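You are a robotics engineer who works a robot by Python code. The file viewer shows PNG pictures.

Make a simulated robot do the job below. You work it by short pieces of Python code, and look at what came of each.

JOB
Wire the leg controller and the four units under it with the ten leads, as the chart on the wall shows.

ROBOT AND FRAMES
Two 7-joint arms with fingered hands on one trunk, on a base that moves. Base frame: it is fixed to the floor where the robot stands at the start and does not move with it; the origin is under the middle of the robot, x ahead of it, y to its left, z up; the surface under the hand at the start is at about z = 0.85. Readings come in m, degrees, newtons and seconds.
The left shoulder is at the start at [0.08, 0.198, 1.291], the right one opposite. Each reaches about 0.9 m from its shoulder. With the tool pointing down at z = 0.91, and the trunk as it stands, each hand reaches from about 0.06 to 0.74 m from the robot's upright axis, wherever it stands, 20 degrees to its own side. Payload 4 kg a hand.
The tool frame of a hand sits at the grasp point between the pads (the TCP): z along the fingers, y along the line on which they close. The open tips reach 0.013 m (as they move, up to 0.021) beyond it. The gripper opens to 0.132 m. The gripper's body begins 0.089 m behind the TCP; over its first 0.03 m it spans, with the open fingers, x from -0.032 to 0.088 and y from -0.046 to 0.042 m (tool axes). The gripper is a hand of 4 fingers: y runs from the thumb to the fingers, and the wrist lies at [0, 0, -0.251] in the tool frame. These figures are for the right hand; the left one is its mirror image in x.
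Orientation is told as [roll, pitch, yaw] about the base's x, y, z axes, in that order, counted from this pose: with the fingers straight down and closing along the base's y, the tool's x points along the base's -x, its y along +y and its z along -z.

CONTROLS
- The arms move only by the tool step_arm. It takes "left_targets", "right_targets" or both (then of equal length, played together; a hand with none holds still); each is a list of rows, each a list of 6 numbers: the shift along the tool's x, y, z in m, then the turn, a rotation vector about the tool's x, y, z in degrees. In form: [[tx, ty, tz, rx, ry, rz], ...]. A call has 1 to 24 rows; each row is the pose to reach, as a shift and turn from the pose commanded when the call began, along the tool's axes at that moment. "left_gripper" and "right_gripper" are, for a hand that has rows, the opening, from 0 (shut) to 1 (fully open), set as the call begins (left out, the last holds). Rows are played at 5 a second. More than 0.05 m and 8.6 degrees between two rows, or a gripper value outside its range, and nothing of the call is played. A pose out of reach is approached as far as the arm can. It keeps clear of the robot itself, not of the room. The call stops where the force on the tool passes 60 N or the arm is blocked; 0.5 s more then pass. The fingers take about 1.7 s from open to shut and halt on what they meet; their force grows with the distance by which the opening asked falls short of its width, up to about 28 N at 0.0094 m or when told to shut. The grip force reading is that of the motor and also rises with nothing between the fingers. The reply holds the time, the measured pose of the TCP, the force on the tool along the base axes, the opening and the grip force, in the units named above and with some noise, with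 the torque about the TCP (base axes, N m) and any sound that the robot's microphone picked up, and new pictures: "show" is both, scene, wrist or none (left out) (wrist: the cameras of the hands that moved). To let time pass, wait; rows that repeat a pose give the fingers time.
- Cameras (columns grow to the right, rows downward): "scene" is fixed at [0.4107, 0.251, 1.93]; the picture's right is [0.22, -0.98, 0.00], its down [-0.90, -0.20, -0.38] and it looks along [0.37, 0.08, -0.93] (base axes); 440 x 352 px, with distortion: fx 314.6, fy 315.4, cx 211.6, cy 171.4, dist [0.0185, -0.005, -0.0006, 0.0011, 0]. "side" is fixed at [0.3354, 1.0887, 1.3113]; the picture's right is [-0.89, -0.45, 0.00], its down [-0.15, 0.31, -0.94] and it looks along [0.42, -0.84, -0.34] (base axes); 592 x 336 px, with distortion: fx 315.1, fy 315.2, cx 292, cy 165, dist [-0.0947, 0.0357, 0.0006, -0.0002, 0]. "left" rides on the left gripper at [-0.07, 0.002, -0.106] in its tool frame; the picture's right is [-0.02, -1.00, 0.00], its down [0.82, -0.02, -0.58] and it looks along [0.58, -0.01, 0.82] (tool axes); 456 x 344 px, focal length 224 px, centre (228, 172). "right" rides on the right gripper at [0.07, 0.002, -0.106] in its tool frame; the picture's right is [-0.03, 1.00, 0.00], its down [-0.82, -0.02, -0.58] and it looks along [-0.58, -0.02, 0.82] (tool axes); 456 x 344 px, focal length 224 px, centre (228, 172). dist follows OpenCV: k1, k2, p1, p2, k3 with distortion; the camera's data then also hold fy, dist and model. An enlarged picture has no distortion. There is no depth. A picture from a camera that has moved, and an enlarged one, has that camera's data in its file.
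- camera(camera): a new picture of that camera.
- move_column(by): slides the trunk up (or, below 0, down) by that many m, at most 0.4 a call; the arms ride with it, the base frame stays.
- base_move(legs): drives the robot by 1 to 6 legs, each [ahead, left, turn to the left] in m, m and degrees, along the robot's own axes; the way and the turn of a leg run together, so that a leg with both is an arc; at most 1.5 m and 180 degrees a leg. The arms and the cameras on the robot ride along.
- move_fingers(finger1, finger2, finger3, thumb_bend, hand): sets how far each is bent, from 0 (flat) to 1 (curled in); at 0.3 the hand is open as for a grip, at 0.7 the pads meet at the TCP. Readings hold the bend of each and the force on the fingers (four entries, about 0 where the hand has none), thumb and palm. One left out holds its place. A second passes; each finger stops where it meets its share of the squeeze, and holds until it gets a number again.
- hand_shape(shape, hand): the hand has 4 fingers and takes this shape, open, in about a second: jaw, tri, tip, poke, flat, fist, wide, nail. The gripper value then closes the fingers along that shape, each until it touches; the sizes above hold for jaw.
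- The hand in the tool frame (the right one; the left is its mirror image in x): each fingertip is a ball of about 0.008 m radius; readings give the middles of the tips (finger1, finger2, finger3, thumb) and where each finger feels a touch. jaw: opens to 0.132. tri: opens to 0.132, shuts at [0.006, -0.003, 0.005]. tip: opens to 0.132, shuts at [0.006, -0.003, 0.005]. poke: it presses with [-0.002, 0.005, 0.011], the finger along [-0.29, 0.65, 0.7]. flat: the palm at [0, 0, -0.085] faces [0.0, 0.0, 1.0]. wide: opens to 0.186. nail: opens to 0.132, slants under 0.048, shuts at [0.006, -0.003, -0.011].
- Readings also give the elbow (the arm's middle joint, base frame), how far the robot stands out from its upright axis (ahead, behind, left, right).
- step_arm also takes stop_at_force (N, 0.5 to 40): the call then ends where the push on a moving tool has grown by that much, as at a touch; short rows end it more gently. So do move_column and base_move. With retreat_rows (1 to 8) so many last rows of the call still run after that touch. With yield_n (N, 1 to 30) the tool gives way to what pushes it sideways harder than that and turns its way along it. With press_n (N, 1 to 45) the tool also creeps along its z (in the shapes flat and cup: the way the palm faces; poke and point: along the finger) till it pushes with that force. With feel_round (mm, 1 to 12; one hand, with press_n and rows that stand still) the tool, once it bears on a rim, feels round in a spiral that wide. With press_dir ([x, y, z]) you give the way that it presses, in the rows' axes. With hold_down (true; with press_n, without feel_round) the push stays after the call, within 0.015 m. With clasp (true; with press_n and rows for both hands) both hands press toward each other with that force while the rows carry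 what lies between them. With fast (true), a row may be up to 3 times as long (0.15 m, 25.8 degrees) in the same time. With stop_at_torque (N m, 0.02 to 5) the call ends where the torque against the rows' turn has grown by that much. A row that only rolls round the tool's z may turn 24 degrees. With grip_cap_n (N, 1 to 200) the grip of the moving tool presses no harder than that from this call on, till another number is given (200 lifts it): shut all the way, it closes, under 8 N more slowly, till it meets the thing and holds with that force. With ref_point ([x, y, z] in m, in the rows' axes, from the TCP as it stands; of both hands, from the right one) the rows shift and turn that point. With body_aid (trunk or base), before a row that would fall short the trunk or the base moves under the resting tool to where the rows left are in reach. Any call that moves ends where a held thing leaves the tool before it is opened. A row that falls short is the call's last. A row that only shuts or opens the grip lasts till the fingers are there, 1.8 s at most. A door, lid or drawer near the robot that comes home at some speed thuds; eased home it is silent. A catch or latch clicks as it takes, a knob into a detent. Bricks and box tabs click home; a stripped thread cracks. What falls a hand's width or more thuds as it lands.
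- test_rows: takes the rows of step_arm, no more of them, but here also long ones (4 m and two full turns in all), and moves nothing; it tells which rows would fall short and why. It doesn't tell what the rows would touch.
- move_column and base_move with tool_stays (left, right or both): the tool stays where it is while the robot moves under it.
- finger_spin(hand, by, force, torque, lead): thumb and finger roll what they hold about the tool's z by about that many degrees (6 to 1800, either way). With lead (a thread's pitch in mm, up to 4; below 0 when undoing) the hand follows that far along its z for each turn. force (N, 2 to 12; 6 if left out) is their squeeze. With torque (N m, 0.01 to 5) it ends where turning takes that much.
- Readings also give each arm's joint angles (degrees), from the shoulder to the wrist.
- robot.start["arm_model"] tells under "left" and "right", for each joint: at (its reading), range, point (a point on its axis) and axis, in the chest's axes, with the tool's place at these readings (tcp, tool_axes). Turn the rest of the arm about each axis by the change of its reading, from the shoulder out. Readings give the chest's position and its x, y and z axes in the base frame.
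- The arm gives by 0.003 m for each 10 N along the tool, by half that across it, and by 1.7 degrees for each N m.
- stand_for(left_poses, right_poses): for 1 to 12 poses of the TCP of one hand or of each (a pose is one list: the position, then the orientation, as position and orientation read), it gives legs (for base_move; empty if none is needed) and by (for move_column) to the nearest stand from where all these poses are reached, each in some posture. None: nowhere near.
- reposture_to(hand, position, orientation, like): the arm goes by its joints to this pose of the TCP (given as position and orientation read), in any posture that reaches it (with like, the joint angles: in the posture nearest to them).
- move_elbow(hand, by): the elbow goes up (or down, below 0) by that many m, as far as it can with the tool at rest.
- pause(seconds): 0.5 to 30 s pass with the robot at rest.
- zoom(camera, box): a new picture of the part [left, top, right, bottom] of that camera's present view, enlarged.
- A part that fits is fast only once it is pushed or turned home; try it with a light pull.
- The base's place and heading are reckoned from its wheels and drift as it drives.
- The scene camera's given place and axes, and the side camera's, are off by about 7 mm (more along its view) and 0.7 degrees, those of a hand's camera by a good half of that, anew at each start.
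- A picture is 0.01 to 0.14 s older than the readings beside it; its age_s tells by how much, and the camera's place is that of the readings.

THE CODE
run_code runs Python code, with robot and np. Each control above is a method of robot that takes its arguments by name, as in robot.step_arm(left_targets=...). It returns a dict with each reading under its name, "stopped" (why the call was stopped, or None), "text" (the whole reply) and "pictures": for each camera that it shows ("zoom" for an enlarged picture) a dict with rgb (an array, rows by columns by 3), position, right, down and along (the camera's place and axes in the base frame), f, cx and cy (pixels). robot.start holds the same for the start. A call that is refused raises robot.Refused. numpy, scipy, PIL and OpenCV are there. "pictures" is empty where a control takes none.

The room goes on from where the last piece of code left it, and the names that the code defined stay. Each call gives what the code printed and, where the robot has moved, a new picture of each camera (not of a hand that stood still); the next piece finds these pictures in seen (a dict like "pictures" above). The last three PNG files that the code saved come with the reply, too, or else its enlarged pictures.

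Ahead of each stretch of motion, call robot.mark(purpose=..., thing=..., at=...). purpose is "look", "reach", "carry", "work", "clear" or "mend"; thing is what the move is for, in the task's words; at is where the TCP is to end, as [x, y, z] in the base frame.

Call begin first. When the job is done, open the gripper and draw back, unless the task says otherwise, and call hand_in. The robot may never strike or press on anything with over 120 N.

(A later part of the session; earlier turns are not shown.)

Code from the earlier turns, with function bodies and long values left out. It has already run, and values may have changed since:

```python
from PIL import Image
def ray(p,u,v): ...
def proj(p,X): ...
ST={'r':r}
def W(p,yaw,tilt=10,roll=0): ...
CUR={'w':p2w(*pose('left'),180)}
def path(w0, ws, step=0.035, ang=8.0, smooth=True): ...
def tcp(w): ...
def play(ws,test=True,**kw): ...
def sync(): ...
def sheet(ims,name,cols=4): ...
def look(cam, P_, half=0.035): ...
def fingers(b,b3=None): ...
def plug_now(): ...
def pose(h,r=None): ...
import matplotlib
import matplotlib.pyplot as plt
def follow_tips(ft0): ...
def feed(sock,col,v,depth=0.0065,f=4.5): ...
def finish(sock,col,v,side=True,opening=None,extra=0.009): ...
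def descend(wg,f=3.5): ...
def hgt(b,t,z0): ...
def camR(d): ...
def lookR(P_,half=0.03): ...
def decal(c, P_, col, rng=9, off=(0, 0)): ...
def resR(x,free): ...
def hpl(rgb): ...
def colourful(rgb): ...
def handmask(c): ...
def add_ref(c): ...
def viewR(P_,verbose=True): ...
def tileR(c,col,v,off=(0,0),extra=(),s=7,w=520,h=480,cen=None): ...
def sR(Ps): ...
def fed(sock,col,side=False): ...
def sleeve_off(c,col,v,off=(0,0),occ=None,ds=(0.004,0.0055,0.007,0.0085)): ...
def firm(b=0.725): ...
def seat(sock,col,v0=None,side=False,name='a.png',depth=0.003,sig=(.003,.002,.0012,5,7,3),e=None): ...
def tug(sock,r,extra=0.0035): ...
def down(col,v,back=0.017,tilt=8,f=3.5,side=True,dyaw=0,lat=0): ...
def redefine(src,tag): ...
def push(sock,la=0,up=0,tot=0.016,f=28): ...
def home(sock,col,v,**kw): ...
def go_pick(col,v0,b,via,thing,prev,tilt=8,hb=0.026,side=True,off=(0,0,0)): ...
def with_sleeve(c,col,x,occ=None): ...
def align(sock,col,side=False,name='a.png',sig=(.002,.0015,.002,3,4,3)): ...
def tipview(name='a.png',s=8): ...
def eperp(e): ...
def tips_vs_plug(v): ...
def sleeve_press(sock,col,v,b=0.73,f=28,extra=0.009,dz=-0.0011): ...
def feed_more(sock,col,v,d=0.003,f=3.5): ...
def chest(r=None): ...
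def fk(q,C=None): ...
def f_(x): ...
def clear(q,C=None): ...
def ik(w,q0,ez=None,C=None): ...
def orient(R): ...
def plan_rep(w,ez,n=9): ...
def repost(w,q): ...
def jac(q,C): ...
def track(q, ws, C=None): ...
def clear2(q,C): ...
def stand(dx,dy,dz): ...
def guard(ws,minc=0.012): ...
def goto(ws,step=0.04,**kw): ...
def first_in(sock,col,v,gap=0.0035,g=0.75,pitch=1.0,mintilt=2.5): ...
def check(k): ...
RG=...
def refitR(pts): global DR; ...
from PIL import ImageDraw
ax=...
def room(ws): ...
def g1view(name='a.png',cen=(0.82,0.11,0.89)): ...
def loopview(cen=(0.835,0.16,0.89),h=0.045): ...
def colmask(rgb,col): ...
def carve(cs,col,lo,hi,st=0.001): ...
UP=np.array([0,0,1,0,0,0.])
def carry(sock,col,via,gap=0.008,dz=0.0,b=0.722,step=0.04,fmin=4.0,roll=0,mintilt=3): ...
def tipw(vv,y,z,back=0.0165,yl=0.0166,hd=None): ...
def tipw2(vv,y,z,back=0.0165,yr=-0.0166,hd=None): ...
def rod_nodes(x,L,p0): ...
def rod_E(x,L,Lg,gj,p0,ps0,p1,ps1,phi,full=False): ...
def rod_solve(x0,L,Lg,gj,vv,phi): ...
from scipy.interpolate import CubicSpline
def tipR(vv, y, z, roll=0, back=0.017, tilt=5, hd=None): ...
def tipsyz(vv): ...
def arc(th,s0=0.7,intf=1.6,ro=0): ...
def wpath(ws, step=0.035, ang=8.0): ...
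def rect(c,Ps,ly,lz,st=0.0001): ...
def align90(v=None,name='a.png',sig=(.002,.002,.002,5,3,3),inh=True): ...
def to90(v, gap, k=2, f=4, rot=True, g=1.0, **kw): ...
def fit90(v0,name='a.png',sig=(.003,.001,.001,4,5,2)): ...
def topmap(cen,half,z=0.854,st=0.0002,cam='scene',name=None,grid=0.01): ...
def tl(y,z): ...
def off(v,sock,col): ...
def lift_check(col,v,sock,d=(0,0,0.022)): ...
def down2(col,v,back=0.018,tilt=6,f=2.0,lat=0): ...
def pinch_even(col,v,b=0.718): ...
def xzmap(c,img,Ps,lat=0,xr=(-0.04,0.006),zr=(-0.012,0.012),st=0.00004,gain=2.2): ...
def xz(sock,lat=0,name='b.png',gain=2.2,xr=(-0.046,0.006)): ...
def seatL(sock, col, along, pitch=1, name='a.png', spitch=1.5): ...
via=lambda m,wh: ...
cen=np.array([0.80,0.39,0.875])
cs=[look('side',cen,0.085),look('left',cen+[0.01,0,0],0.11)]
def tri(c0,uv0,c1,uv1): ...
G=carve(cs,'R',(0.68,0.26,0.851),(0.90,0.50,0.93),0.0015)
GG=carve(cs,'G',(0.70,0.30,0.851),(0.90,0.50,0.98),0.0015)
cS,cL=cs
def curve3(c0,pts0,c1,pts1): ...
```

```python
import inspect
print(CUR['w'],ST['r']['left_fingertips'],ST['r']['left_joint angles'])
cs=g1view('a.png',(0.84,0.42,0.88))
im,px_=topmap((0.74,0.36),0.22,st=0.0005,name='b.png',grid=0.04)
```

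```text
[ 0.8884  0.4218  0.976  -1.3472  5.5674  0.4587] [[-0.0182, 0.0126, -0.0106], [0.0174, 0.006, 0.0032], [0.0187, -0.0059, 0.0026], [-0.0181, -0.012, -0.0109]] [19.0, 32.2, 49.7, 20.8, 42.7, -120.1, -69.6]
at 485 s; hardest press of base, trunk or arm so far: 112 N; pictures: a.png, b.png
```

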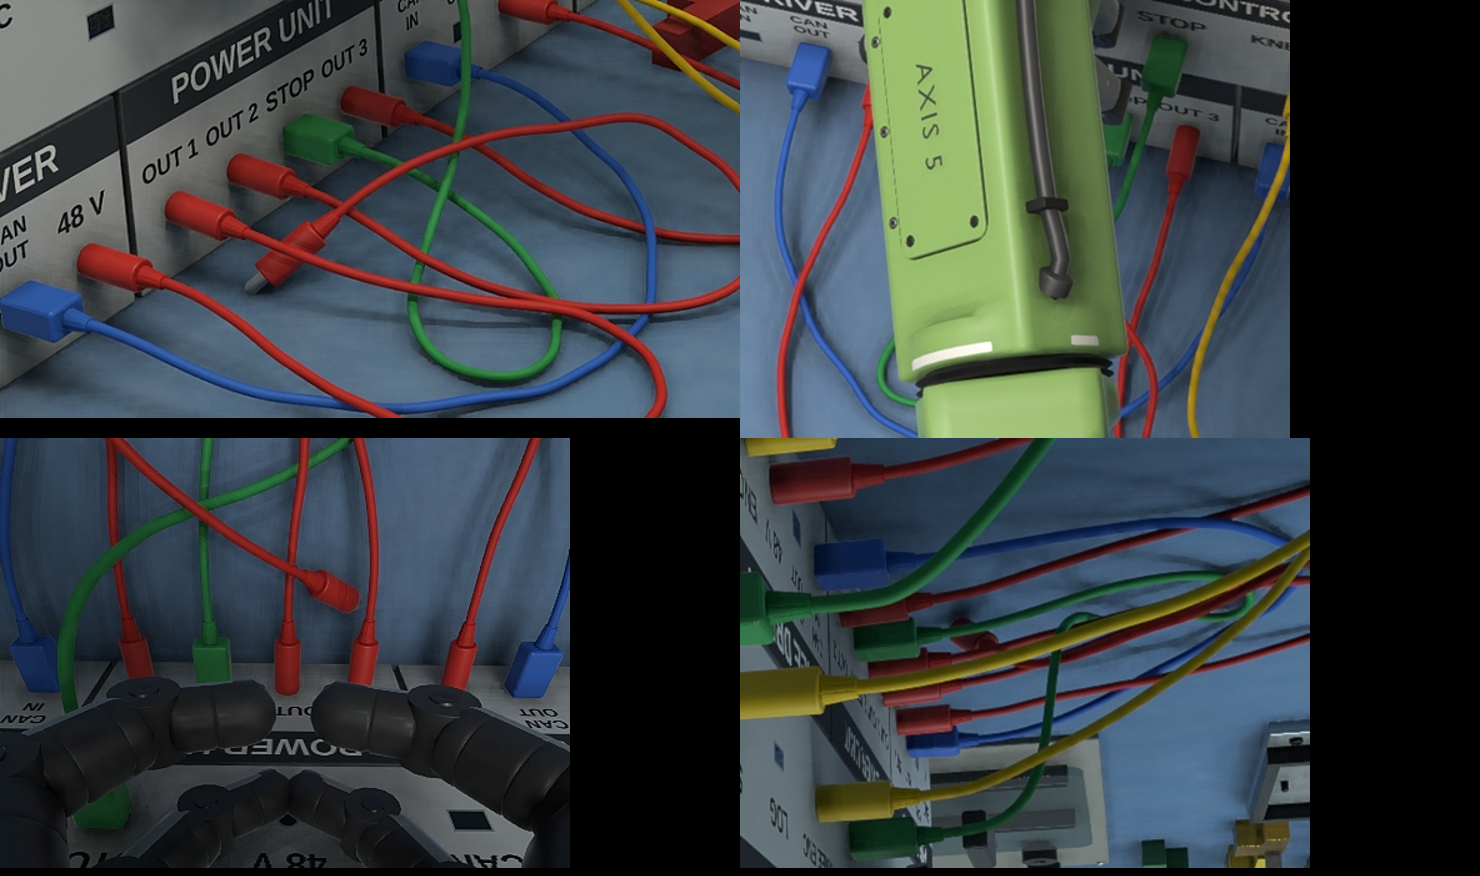

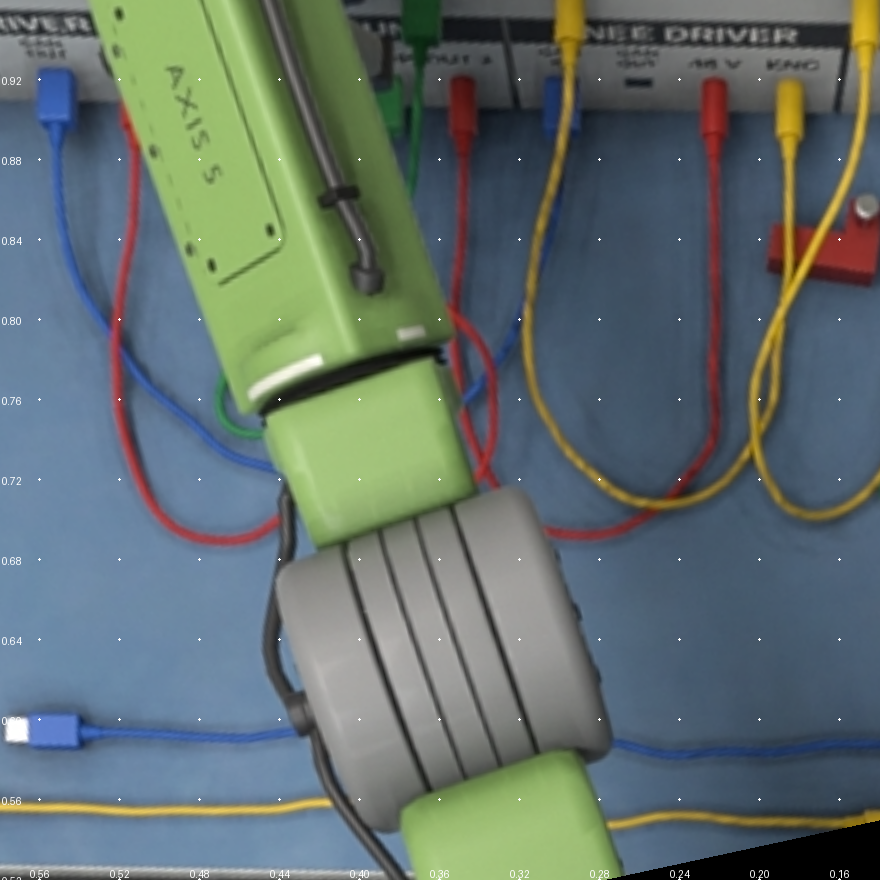

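```python
m=sync()
hov=W([0.797,0.359,0.935],40,6)
P=path(m,[W([0.83,0.405,0.99],8,6),W([0.797,0.362,0.98],38,6),hov],step=0.035);guard(P)
q0=track(ST['r']['left_joint angles'],P)[-1][0]
P2=path(hov,[W([0.80,0.361,0.896],40,6),W([0.80,0.365,1.0],40,6),W([0.73,0.33,1.02],5,6),W([0.67,0.26,0.97],-60,6),W([0.65,0.225,0.90],-88,6),W([0.65,0.235,0.865],-90,6)],step=0.03)
for w_,o in zip(P2,track(q0,P2)): print(w_.round(3),o[0].round(0),round(o[1],1),round(o[2]*1e3))
```

```text
column room min 92 mm at row 7/7, end q [  12.   -4.   80.   28.   39. -121.  -21.] max err 0.1
[ 0.8    0.361  0.916 40.     6.     0.   ] [  12.   -4.   76.   28.   37. -117.  -23.] 0.0 95
[ 0.8    0.363  0.946 40.     6.     0.   ] [  12.   -3.   80.   27.   39. -122.  -21.] 0.0 97
[ 0.797  0.363  0.975 38.497  6.     0.   ] [  13.   -3.   85.   26.   43. -127.  -20.] 0.0 96
[ 0.784  0.357  0.999 31.943  6.     0.   ] [  13.   -7.   91.   27.   47. -132.  -23.] 0.0 85
[ 0.768  0.349  1.009 23.975  6.     0.   ] [  13.  -13.   95.   30.   50. -136.  -29.] 0.0 68
[ 0.753  0.341  1.013 16.007  6.     0.   ] [  13.  -18.   95.   38.   54. -141.  -33.] 0.0 55
[0.741 0.333 1.013 8.039 6.    0.   ] [  13.  -21.   95.   43.   58. -144.  -39.] 0.0 45
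[0.73  0.324 1.011 0.071 6.    0.   ] [  14.  -25.   95.   47.   60. -146.  -45.] 0.0 36
[ 0.72   0.316  1.008 -7.897  6.     0.   ] [  14.  -28.   95.   51.   62. -147.  -51.] 0.0 29
[  0.711   0.307   1.003 -15.865   6.      0.   ] [  13.  -30.   94.   54.   64. -148.  -58.] 0.0 24
[  0.703   0.299   0.998 -23.833   6.      0.   ] [  13.  -31.   93.   57.   66. -150.  -64.] 0.0 20
[  0.696   0.29    0.992 -31.8     6.      0.   ] [  13.  -33.   92.   59.   67. -151.  -71.] 0.0 17
[  0.689   0.282   0.985 -39.768   6.      0.   ] [  13.  -33.   90.   62.   69. -152.  -77.] 0.0 15
[  0.682   0.273   0.977 -47.736   6.      0.   ] [  12.  -34.   87.   64.   70. -153.  -84.] 0.0 13
[  0.675   0.264   0.967 -55.704   6.      0.   ] [  11.  -34.   85.   66.   71. -153.  -90.] 0.0 12
[  0.668   0.255   0.956 -63.672   6.      0.   ] [  10.  -34.   81.   69.   71. -154.  -97.] 0.0 11
[  0.662   0.245   0.941 -71.64    6.      0.   ] [   9.  -33.   77.   72.   71. -153. -104.] 0.0 12
[  0.656   0.236   0.92  -79.608   6.      0.   ] [   8.  -31.   70.   75.   70. -152. -112.] 0.0 16
[  0.651   0.229   0.894 -87.258   6.      0.   ] [   7.  -28.   62.   78.   67. -149. -121.] 0.0 23
[  0.65    0.235   0.865 -90.      6.      0.   ] [   8.  -24.   53.   81.   63. -143. -129.] 0.0 33
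at 485 s; hardest press of base, trunk or arm so far: 112 N; pictures: none, as the robot has not moved
```

```python
robot.mark(purpose='mend',thing='fallen red lead: take its cord',at=tcp(W([0.80,0.361,0.896],40,6)))
fingers(0.665);m=sync()
r=goto([W([0.83,0.405,0.99],8,6),W([0.797,0.362,0.98],38,6),hov],step=0.035);print(r['left_contact_force'],r['left_fingertips'],r.get('left_touch'))
cs=g1view('a.png',(0.81,0.37,0.90))
```

```text
column room min 92 mm at row 7/7, end q [  12.   -4.   80.   28.   39. -121.  -21.] max err 0.2
[-0.1, -0.3, -0.8] [[-0.0182, 0.0126, -0.0106], [0.0179, 0.0141, 0.0053], [0.0182, -0.0142, 0.0051], [-0.0181, -0.012, -0.0109]] None
at 488 s; hardest press of base, trunk or arm so far: 112 N; pictures: scene, left, side, a.png
```

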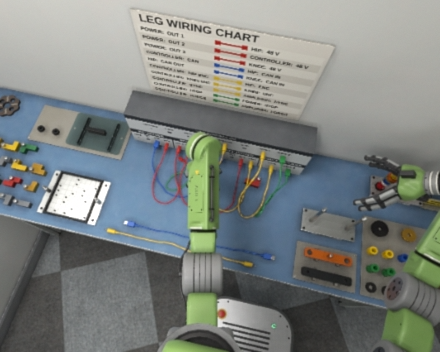

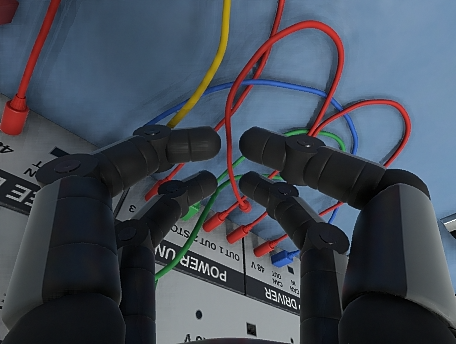

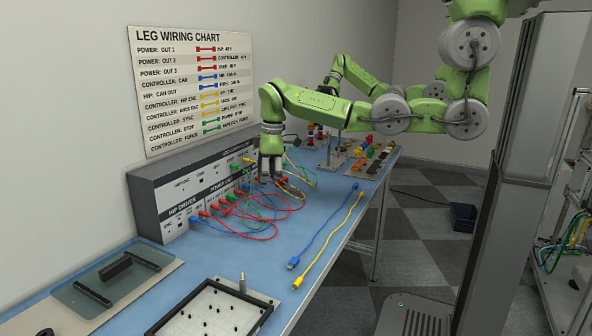

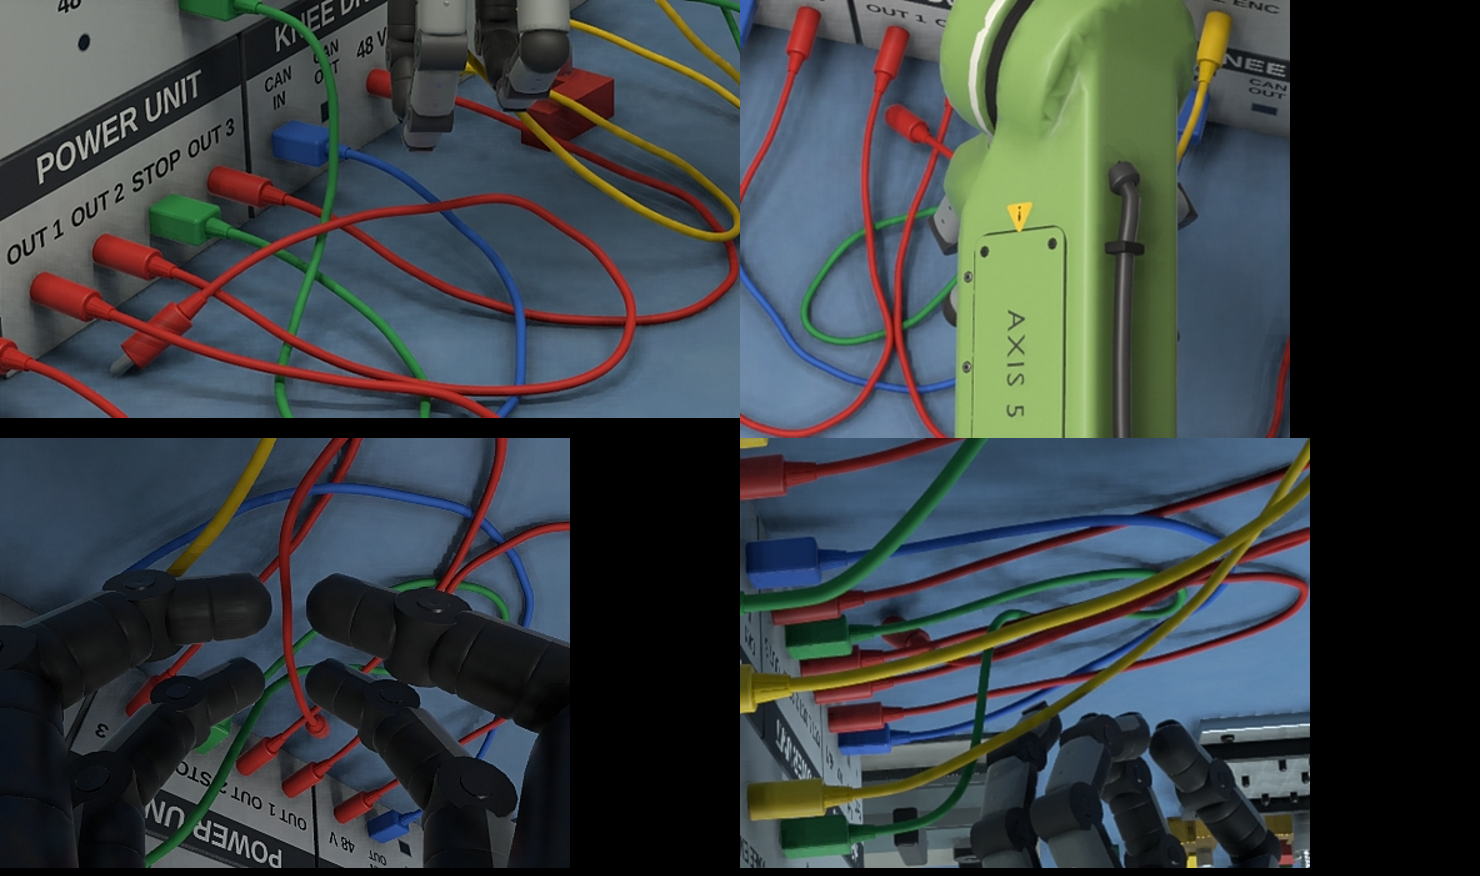

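```python
S=np.array([(205,295),(250,258),(330,224),(400,209),(460,200),(500,198),(540,210),(590,250),(625,300)])/1.25
L=(np.array([(312,718),(296,690),(289,660),(287,630),(286,600),(284,570),(286,535),(295,500),(315,465)])-[0,438])/1.25
C3=curve3(cs[2],L,cs[0],S)
m=sync();print(m)
a=np.radians(m[3]);u=np.array([np.cos(a),np.sin(a),0]);n=np.array([-np.sin(a),np.cos(a),0])
for p in C3: print(((p-m[:3])@u*1e3).round(1),((p-m[:3])@n*1e3).round(1),p[2].round(4))
X,R=pose('left')
for k in range(4):
    t=X+R@np.array(ST['r']['left_fingertips'][k]);print(k,t.round(4),np.round(np.array(proj(cs[0],t))*1.25),np.round(np.array(proj(cs[2],t))*1.25+[0,438]))
```

```text
[249.6 224. ] [0.841 0.416 0.889] 0.0 [195. 210.]
[236.8 201.6] [0.827 0.391 0.895] 0.1 [247. 185.]
[231.2 177.6] [0.814 0.375 0.897] 0.0 [286. 174.]
[229.6 153.6] [0.801 0.364 0.898] 0.0 [319. 167.]
[228.8 129.6] [0.791 0.354 0.899] 0.1 [348. 163.]
[227.2 105.6] [0.781 0.344 0.899] 0.1 [373. 159.]
[228.8  77.6] [0.771 0.336 0.898] 0.1 [398. 158.]
[236.   49.6] [0.761 0.331 0.896] 0.1 [421. 163.]
[252.   21.6] [0.749 0.33  0.891] 0.2 [442. 174.]
[ 0.7961  0.3572  0.9371 39.7894  5.7062 -0.101 ]
71.7 16.3 0.8892
45.3 6.8 0.8953
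25.2 2.9 0.8972
8.1 1.5 0.8983
-6.6 0.7 0.8989
-19.5 -0.3 0.899
-32.5 0.0 0.8983
-43.6 2.7 0.8956
-53.4 8.8 0.8915
0 [0.7753 0.3235 0.949 ] [503.  70.] [235. 605.]
1 [0.8051 0.3463 0.9368] [411. 105.] [240. 681.]
2 [0.7872 0.3682 0.937 ] [421. 132.] [327. 683.]
3 [0.7596 0.3424 0.9493] [514.  93.] [335. 608.]
at 488 s; hardest press of base, trunk or arm so far: 112 N; pictures: none, as the robot has not moved
```

```python
wp=W(np.r_[(m[:3]+0.011*u+0.0017*n)[:2],0.8972],43,6)
robot.mark(purpose='mend',thing='fallen red lead: take its cord',at=tcp(wp))
r=play(path(m,[wp+UP*0.015,wp],step=0.02),test=False,stop_at_force=3);print(r['left_contact_force'],r.get('left_touch'),CUR['m'])
c0=look('side',wp[:3],0.035);c1=look('left',wp[:3],0.035);c2=lookR(wp[:3],0.035)
ims=[]
for c in (c0,c1,c2):
    im=Image.fromarray(c['rgb']);d=ImageDraw.Draw(im);X,R=pose('left')
    for k in (1,2):
        a_,b_=proj(c,X+R@np.array(ST['r']['left_fingertips'][k]));d.ellipse([a_-2,b_-2,a_+2,b_+2],fill='yellow')
    ims.append(im)
sheet(ims,'a.png')
```

```text
[0.3, -0.4, 0.0] None [ 0.8055  0.3655  0.895  43.4002  6.001  -0.1174]
at 490 s; hardest press of base, trunk or arm so far: 112 N; pictures: scene, left, side, a.png
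```

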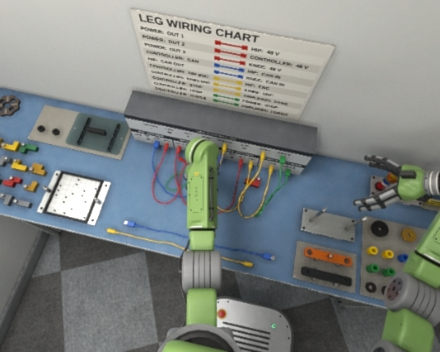

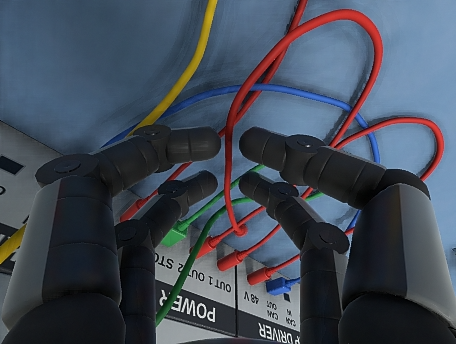

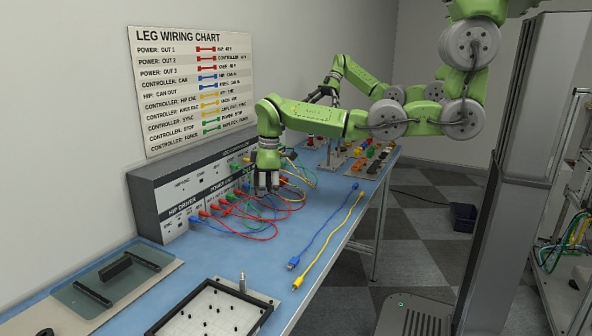

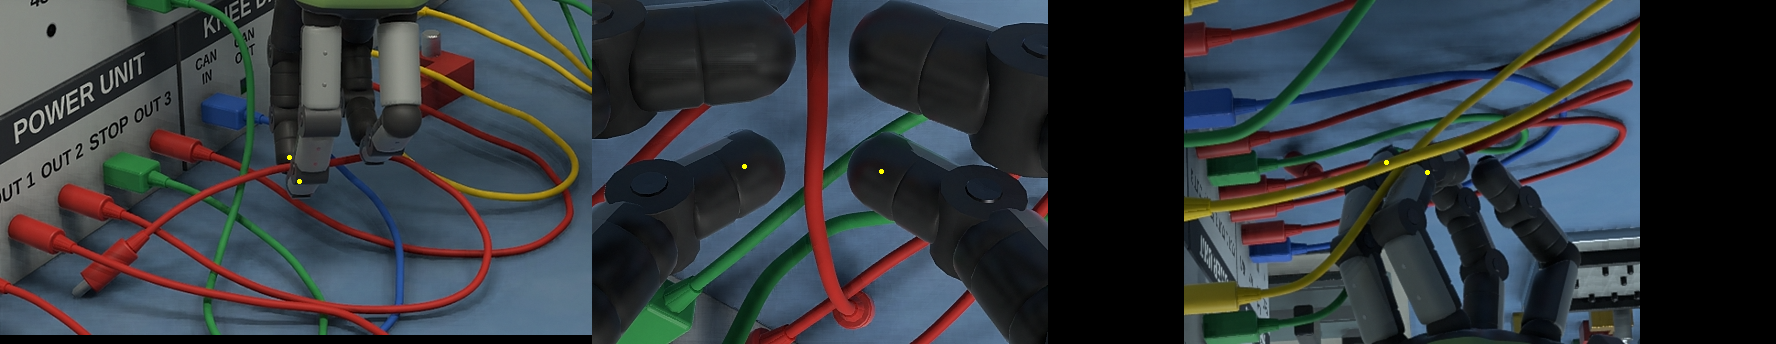

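```python
r=fingers(0.738);print(r['left_finger forces'],r['left_fingertips'],r.get('left_touch'),r['left_contact_force'])
c0=look('side',wp[:3],0.035);c1=look('left',wp[:3],0.03)
sheet([Image.fromarray(c['rgb']) for c in (c0,c1)],'a.png')
```

```text
[0.0, 0.0, 0.0, 0.1, 0.1, 0.0] [[-0.0182, 0.0126, -0.0106], [0.0175, 0.0093, 0.0046], [0.0181, -0.0084, 0.0045], [-0.0181, -0.012, -0.0109]] None [0.0, -1.4, 0.0]
at 491 s; hardest press of base, trunk or arm so far: 112 N; pictures: scene, side, a.png
```

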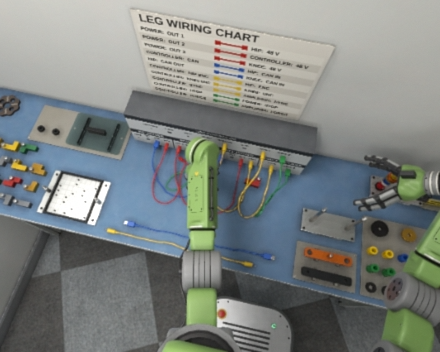

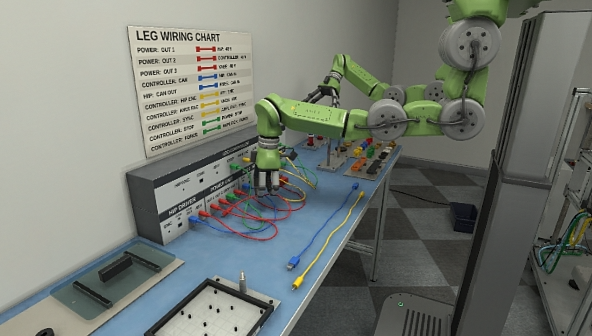

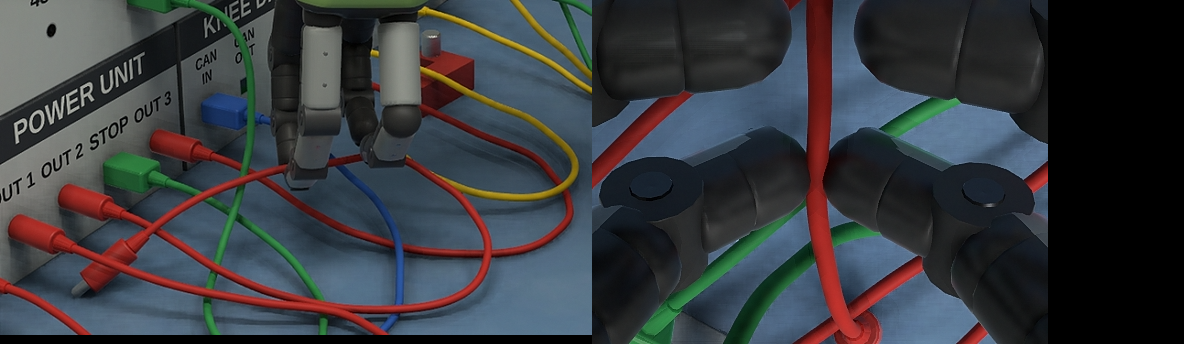

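```python
print(r['text'][:1500])
```

```text
clock: 490.9
left_position: [0.7907, 0.3537, 0.8979]
left_orientation: [0.2, 6.0, -136.6]
left_contact_force: [0.0, -1.4, 0.0]
left_mean force: [0.08, 0.1, 0.16]
left_ft_torque: [0.01, -0.02, 0.0]
left_opening: 0.0092
left_finger_force: 0.1
left_shape: fingers
left_bend: [0.73, 0.7, 0.7, 0.9]
left_finger forces: [0.0, 0.0, 0.0, 0.1, 0.1, 0.0]
left_fingertips: [[-0.0182, 0.0126, -0.0106], [0.0175, 0.0093, 0.0046], [0.0181, -0.0084, 0.0045], [-0.0181, -0.012, -0.0109]]
left_joint angles: [12.2, -2.1, 73.9, 26.2, 34.3, -113.2, -22.3]
left_elbow: [0.4697, 0.2689, 1.1447]
right_position: [0.8185, -0.1402, 1.0724]
right_orientation: [0.3, -44.8, 79.7]
right_contact_force: [-0.1, 0.0, 0.2]
right_mean force: [0.33, -0.16, -0.01]
right_ft_torque: [-0.01, -0.02, -0.01]
right_opening: 0.1319
right_finger_force: 0.0
right_shape: jaw
right_bend: [0.3, 0.3, 0.3, 0.3]
right_finger forces: [0.1, 0.0, 0.0, 0.0, 0.0, 0.0]
right_fingertips: [[0.0175, 0.0742, 0.0049], [-0.0178, 0.0743, 0.005], [-0.0172, -0.0743, 0.0049], [0.0188, -0.0741, 0.0044]]
right_joint angles: [18.1, 15.5, 51.2, 52.6, 164.7, 154.9, -49.0]
right_elbow: [0.5126, -0.2286, 1.1336]
trunk travel left (down, up): [-0.739, 0.101]
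robot x, y, heading: [0.2294, 0.0352, 0.5]
stands out: [0.674, 0.275, 0.37, 0.414]
chest position: [0.234, 0.0344, 1.3296]
chest axes: [[1.0, 0.0065, -0.0027], [-0.0065, 1.0, 0.0001], [0.0027, -0.0001, 1.0]]
hardest press of base, trunk or arm so far: 112 N
stops so far: 1
at 491 s; hardest press of base, trunk or arm so far: 112 N; pictures: none, as the robot has not moved
```

```python
m=sync();robot.mark(purpose='mend',thing='fallen red lead: lift its plug clear',at=tcp(m+UP*0.085))
P=path(m,[m+UP*0.085],step=0.018);guard(P)
r=play(P,test=False);print(r['left_contact_force'],r['left_bend'],r['left_fingertips'][1:3])
cs=g1view('a.png',(0.825,0.39,0.935))
```

```text
column room min 102 mm at row 1/5, end q [  12.    0.   84.   22.   42. -126.  -15.] max err 0.0
[-0.1, -0.5, -1.0] [0.73, 0.7, 0.7, 0.91] [[0.0175, 0.0093, 0.0046], [0.0181, -0.0084, 0.0045]]
at 494 s; hardest press of base, trunk or arm so far: 112 N; pictures: scene, left, side, a.png
```

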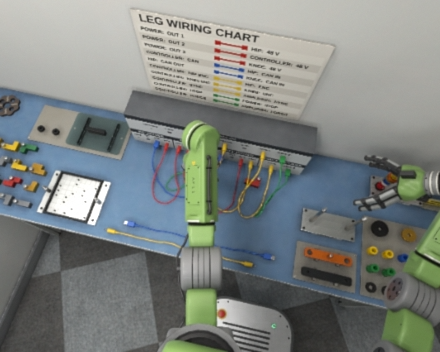

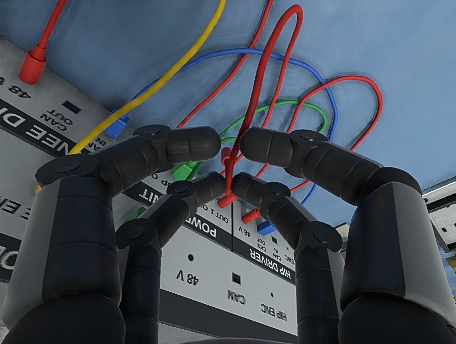

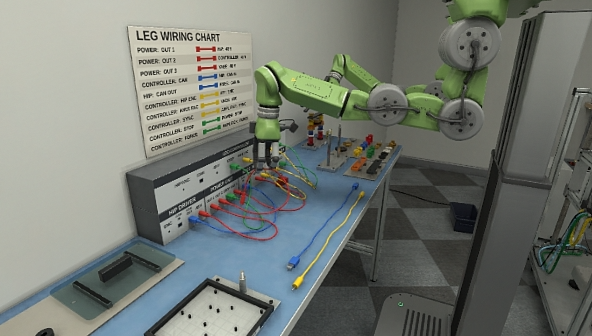

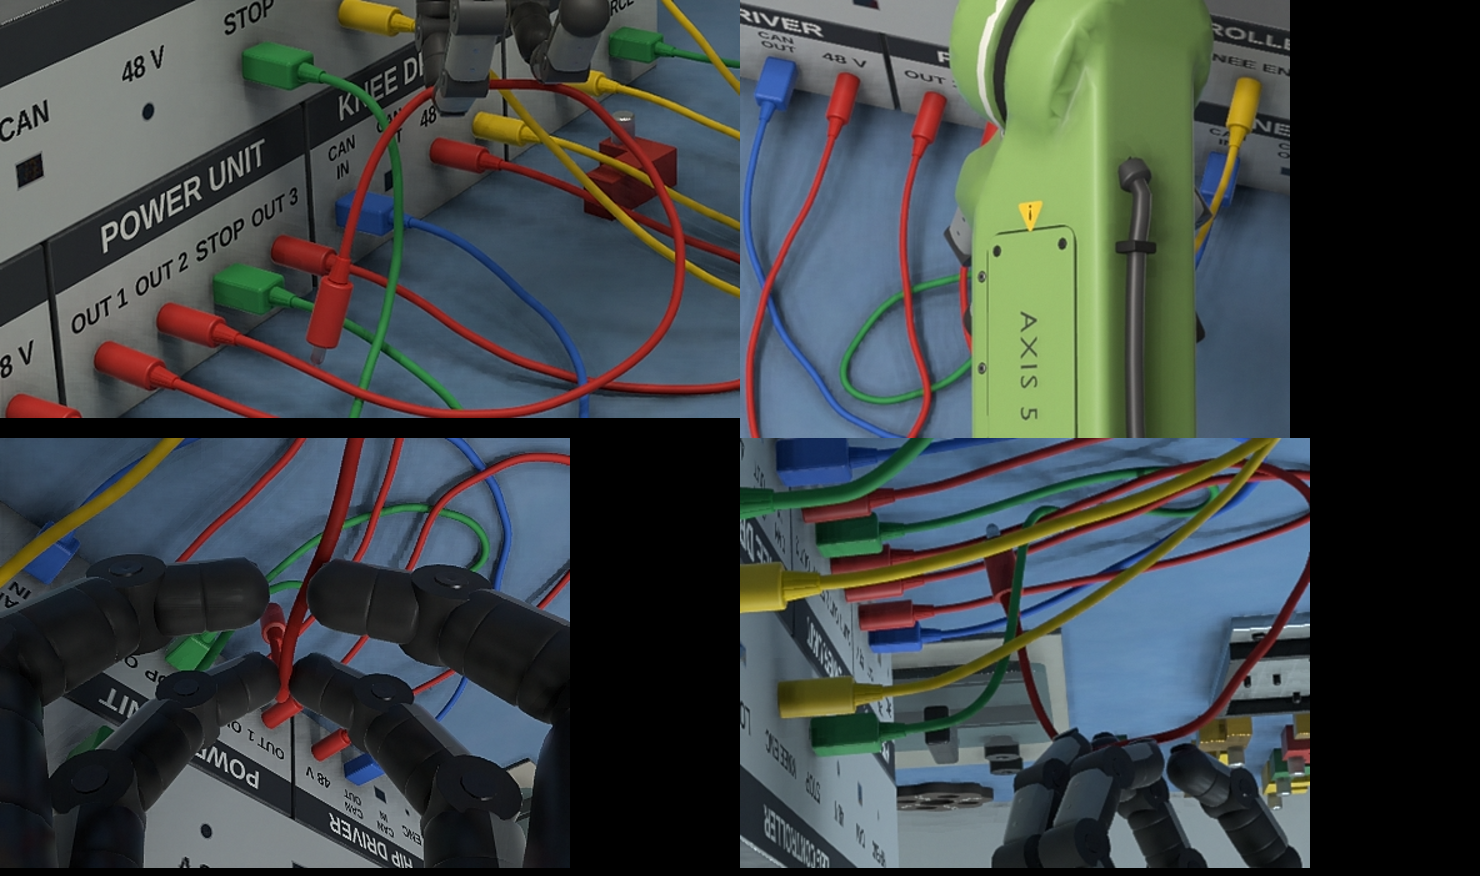

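```python
tip,e_=tri(cs[0],np.array((317,362))/1.25,cs[3],np.array((992-740,526-438))/1.25);slv,e2=tri(cs[0],np.array((343,258))/1.25,cs[3],np.array((1012-740,612-438))/1.25)
m=sync();print(tip,e_,slv,e2,m,tip-m[:3])
for ro in (0,12,-12):
    vias=[W([0.765,0.362,0.993],38,6),W([0.74,0.315,0.995],-15,6,ro*0.5),W([0.715,0.255,0.99],-70,6,ro),W([0.655,0.225,0.972],-90,6,ro),W([0.648,0.225,0.95],-90,6,ro),W([0.648,0.255,0.91],-90,6,ro),W([0.648,0.30,0.868],-90,6,ro)]
    P=path(m,vias,step=0.03);o=track(ST['r']['left_joint angles'],P);print(ro,[round(a[2]*1e3) for a in o],o[-1][0].round(0),max(a[1] for a in o))
print(RG.T)
```

```text
[0.8383 0.4127 0.8736] 0.0025922172173541667 [0.8312 0.4011 0.9154] 0.003164886699583179 [ 0.8031  0.367   0.9815 43.3172  6.0159 -0.0925] [ 0.0352  0.0457 -0.1079]
0 [79, 65, 58, 52, 49, 46, 43, 42, 41, 40, 39, 39, 37, 35, 30, 21, 8, 5, 6, 17, 26, 35] [  18.  -25.   61.   71.   61. -141. -142.] 0.011438945579977933
12 [79, 66, 58, 52, 46, 40, 35, 30, 25, 21, 17, 14, 11, 8, 4, 1, 0, 0, -8, -1, 2, 13] [  21.  -36.   61.   82.   52. -122. -158.] 0.06847044191948815
-12 [79, 64, 57, 52, 50, 49, 50, 52, 54, 58, 62, 66, 69, 70, 67, 59, 43, 25, 27, 37, 49, 60] [  16.  -16.   64.   55.   70. -156. -127.] 9.175136956043994
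[[-107.  -66.  -26.    2. -164. -164. -172.]
 [ 107.  124.   95.  147.  164.  164.  172.]]
at 496 s; hardest press of base, trunk or arm so far: 112 N; pictures: none, as the robot has not moved
```

```python
for ro in (-5,-8):
  for ti in (6,0,12):
    vias=[W([0.795,0.366,1.008],43,6),W([0.755,0.355,1.008],30,6),W([0.735,0.31,1.005],-20,ti,ro*0.5),W([0.71,0.255,0.995],-72,ti,ro),W([0.668,0.228,0.978],-93,ti,ro),W([0.665,0.228,0.957],-95,ti,ro),W([0.668,0.258,0.912],-95,ti,ro),W([0.672,0.305,0.872],-95,ti,ro)]
    P=path(m,vias,step=0.03);o=track(ST['r']['left_joint angles'],P);print(ro,ti,[round(a[2]*1e3) for a in o],o[-1][0].round(0),round(max(a[1] for a in o),1),min(a[0][5] for a in o).round(0))
```

```text
-5 6 [95, 72, 61, 54, 50, 47, 46, 46, 46, 46, 48, 49, 50, 50, 49, 46, 38, 27, 25, 34, 46, 60, 72] [  16.  -12.   54.   66.   68. -153. -136.] 0.0 -164.0
-5 0 [95, 72, 63, 59, 58, 59, 60, 60, 61, 60, 60, 58, 57, 55, 51, 46, 37, 26, 25, 30, 40, 53, 67] [  13.  -13.   54.   69.   61. -151. -136.] 0.0 -164.0
-5 12 [95, 71, 58, 48, 42, 37, 34, 33, 33, 34, 36, 39, 42, 44, 46, 46, 41, 32, 30, 41, 52, 65, 78] [  20.  -10.   54.   62.   76. -155. -135.] 0.0 -164.0
-8 6 [95, 72, 61, 54, 50, 48, 47, 47, 48, 50, 52, 54, 57, 58, 57, 54, 46, 36, 30, 38, 49, 63, 75] [  16.  -11.   57.   59.   69. -154. -134.] 3.0 -164.0
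-8 0 [95, 72, 63, 59, 58, 59, 61, 62, 64, 65, 65, 65, 65, 63, 60, 55, 47, 35, 29, 34, 43, 56, 69] [  12.  -12.   57.   62.   61. -152. -134.] 4.0 -164.0
-8 12 [95, 71, 58, 48, 42, 37, 35, 34, 35, 37, 40, 44, 48, 51, 54, 54, 49, 39, 35, 44, 56, 67, 81] [  19.   -9.   58.   55.   75. -156. -134.] 1.4 -164.0
at 496 s; hardest press of base, trunk or arm so far: 112 N; pictures: none, as the robot has not moved
```

```python
ro=-5;m=sync()
robot.mark(purpose='mend',thing='fallen red lead: lay its plug on the free bench',at=tcp(W([0.675,0.305,0.872],-95,6,ro)))
r=goto([W([0.795,0.366,1.008],43,6),W([0.755,0.355,1.008],30,6),W([0.735,0.31,1.005],-20,6,ro*0.5),W([0.712,0.258,0.995],-72,6,ro),W([0.672,0.235,0.975],-94,6,ro)],step=0.03)
print(r['left_contact_force'],r['left_bend'],r['left_fingertips'][1:3],r['left_joint angles'],clear2(np.array(r['left_joint angles']),chest()))
cs=g1view('a.png',(0.68,0.23,0.91))
```

```text
column room min 27 mm at row 18/18, end q [   7.  -26.   93.   46.   80. -164. -114.] max err 0.0
[0.1, -0.1, 0.7] [0.73, 0.7, 0.7, 0.91] [[0.0175, 0.0093, 0.0046], [0.0181, -0.0084, 0.0045]] [6.0, -26.7, 93.1, 45.7, 79.8, -163.9, -113.8] 0.025253463477806708
at 502 s; hardest press of base, trunk or arm so far: 112 N; pictures: scene, left, side, a.png
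```

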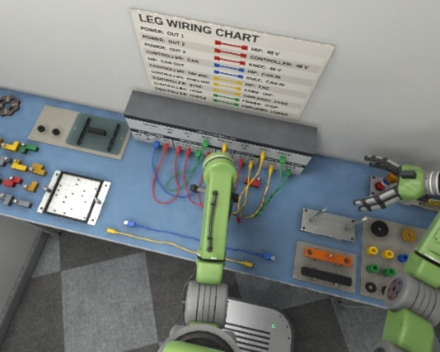

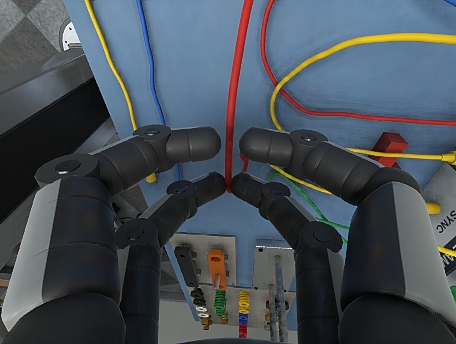

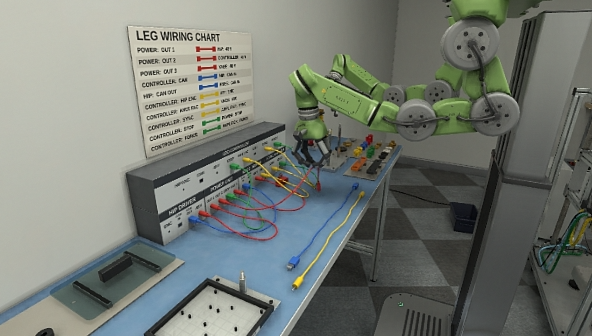

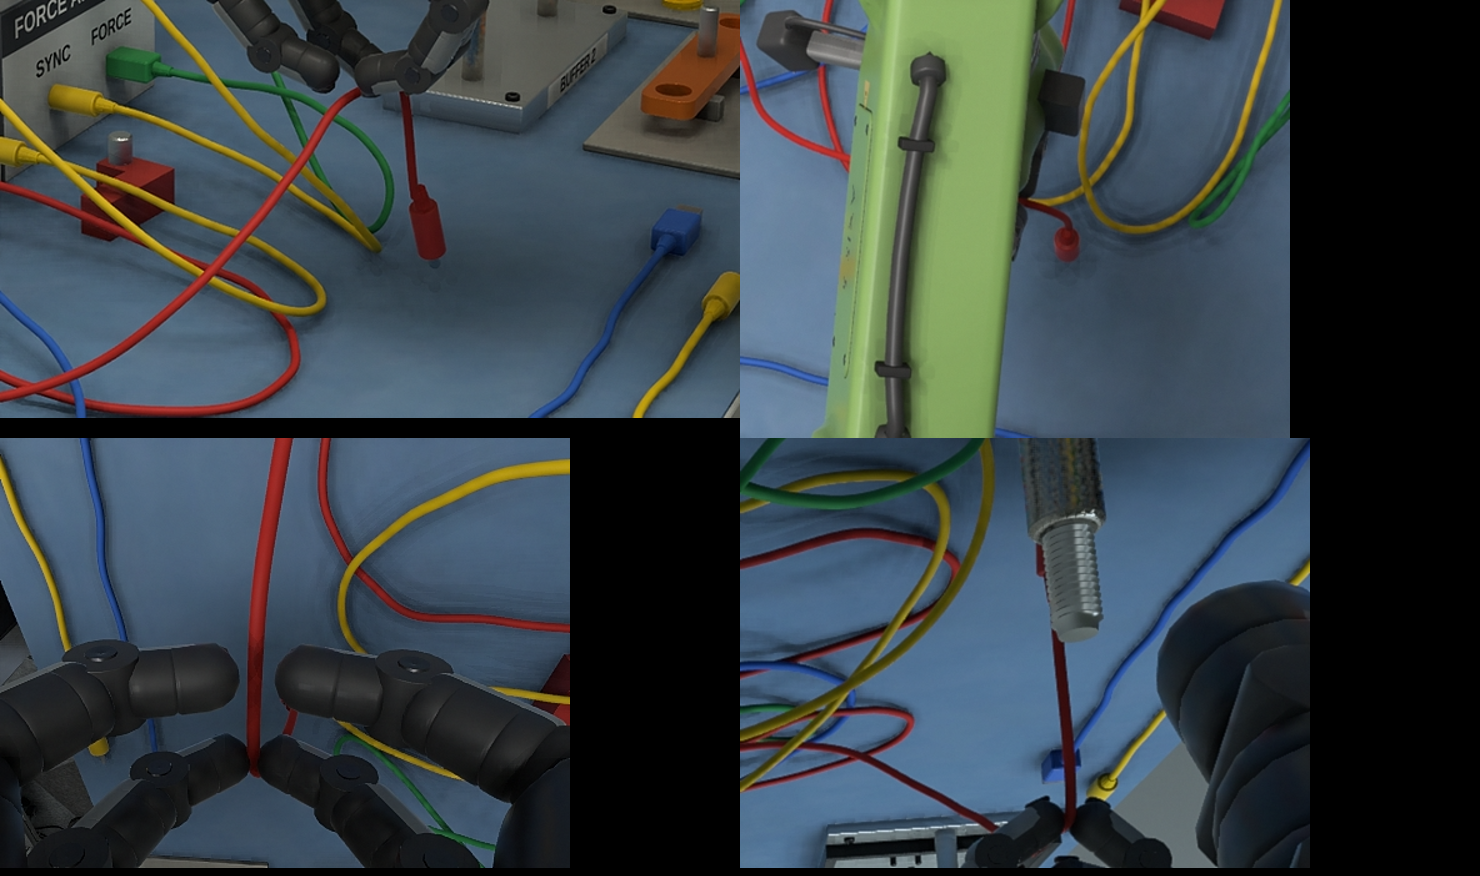

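```python
b,e_=tri(cs[0],np.array((430,250))/1.25,cs[1],np.array((1067-740,250))/1.25);s,e2=tri(cs[0],np.array((419,187))/1.25,cs[1],np.array((1066-740,227))/1.25)
m=sync();print(b,e_,s,e2,m)
```

```text
[0.6701 0.1989 0.8822] 0.014234567870535033 [0.6743 0.2028 0.9128] 0.012896728578984237 [  0.672    0.2315   0.975  -94.134    6.0375  -5.1758]
at 504 s; hardest press of base, trunk or arm so far: 112 N; pictures: none, as the robot has not moved
```

```python
cen=np.array([0.67,0.2,0.89]);c0=look('side',cen,0.05);c1=look('scene',cen,0.05)
ims=[]
for c in (c0,c1):
    im=Image.fromarray(c['rgb']);d=ImageDraw.Draw(im)
    ims.append(im)
sheet(ims,'a.png')
G=carve([c0,c1],'R',(0.63,0.15,0.855),(0.70,0.225,0.92));print(len(G),G.mean(0) if len(G) else None,G.min(0) if len(G) else None,G.max(0) if len(G) else None)
```

```text
6526 [0.6808 0.1944 0.8865] [0.673 0.185 0.862] [0.689 0.204 0.92 ]
at 504 s; hardest press of base, trunk or arm so far: 112 N; pictures: a.png
```

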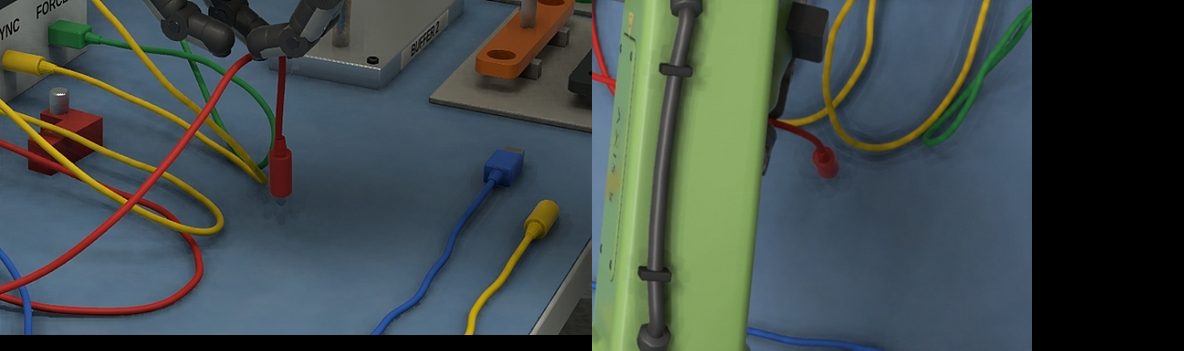

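```python
m=sync()
vias=[W([0.664,0.235,0.960],-94,6,-5),W([0.666,0.252,0.93],-94,6,-5),W([0.669,0.285,0.895],-95,6,-4),W([0.672,0.318,0.869],-96,6,-2)]
P=path(m,vias,step=0.016);guard(P)
robot.mark(purpose='mend',thing='fallen red lead: lay its plug on the free bench',at=tcp(vias[-1]))
r=play(P,test=False);print(r['left_contact_force'],r['left_bend'],r['left_fingertips'][1:3],r['left_joint angles'],clear2(np.array(r['left_joint angles']),chest()))
cs=g1view('a.png',(0.67,0.24,0.865))
```

```text
column room min 25 mm at row 1/9, end q [  19.  -13.   53.   68.   65. -148. -143.] max err 0.0
[0.2, 0.2, -0.3] [0.73, 0.7, 0.7, 0.91] [[0.0175, 0.0093, 0.0046], [0.0181, -0.0084, 0.0045]] [19.1, -18.2, 63.7, 59.0, 57.9, -138.9, -150.9] 0.05538564747981114
at 506 s; hardest press of base, trunk or arm so far: 112 N; pictures: scene, left, side, a.png
```

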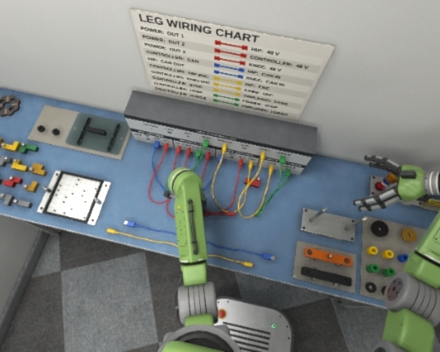

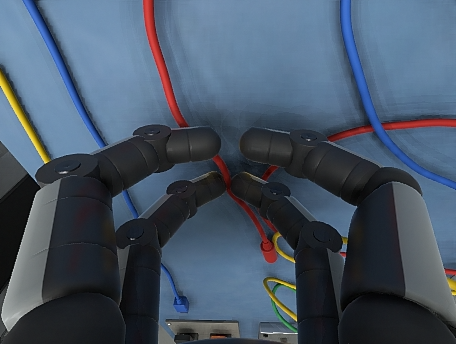

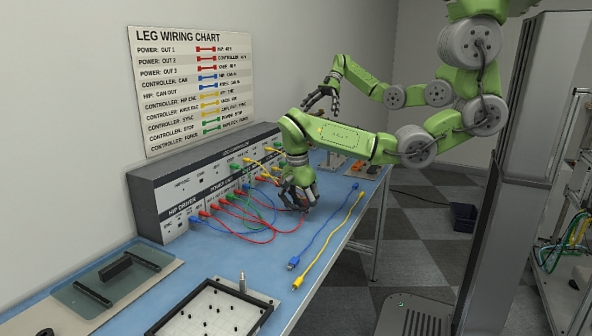

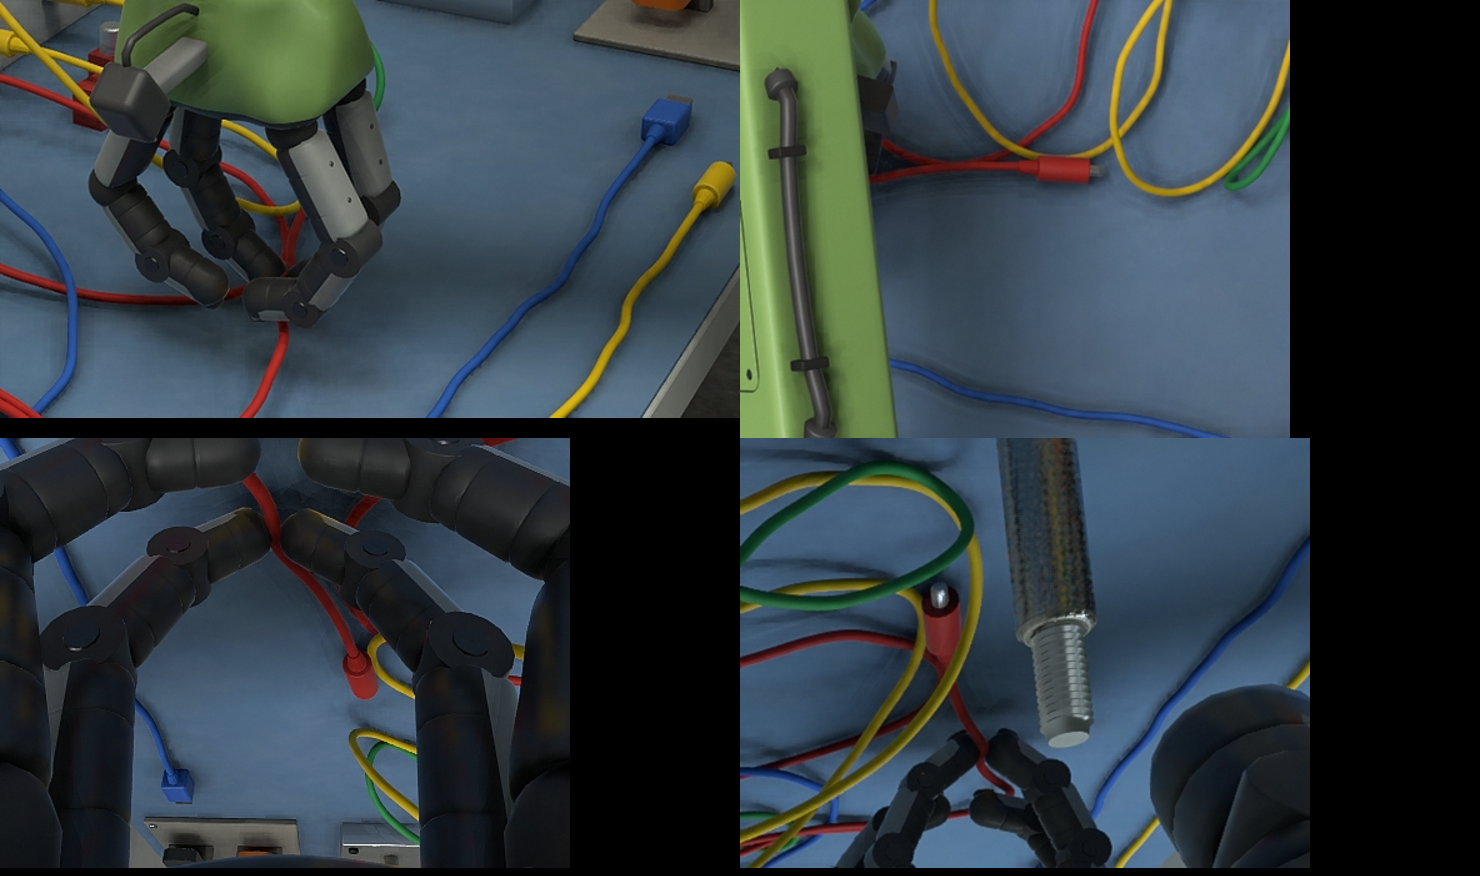

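```python
im,px_=topmap((0.68,0.28),0.12,z=0.856,st=0.0003,name='b.png',grid=0.02)
m=sync();print(m)
for e in ([0.635,0.335,0.869,-108],[0.63,0.35,0.869,-105],[0.625,0.33,0.869,-105]):
    P=path(m,[W(e[:3],e[3],6,-3)],step=0.015);o=track(ST['r']['left_joint angles'],P);print(e,[round(a[2]*1e3) for a in o],o[-1][0].round(0),round(max(a[1] for a in o),1))
```

```text
[  0.6719   0.3212   0.8692 -95.9857   5.8572  -1.694 ]
[0.635, 0.335, 0.869, -108] [53, 50, 46] [  22.  -22.   64.   63.   60. -144. -162.] 0.0
[0.63, 0.35, 0.869, -105] [54, 51, 48, 45] [  24.  -22.   64.   63.   60. -144. -161.] 0.0
[0.625, 0.33, 0.869, -105] [51, 47, 42, 36] [  22.  -26.   66.   64.   60. -144. -159.] 0.1
at 506 s; hardest press of base, trunk or arm so far: 112 N; pictures: b.png
```

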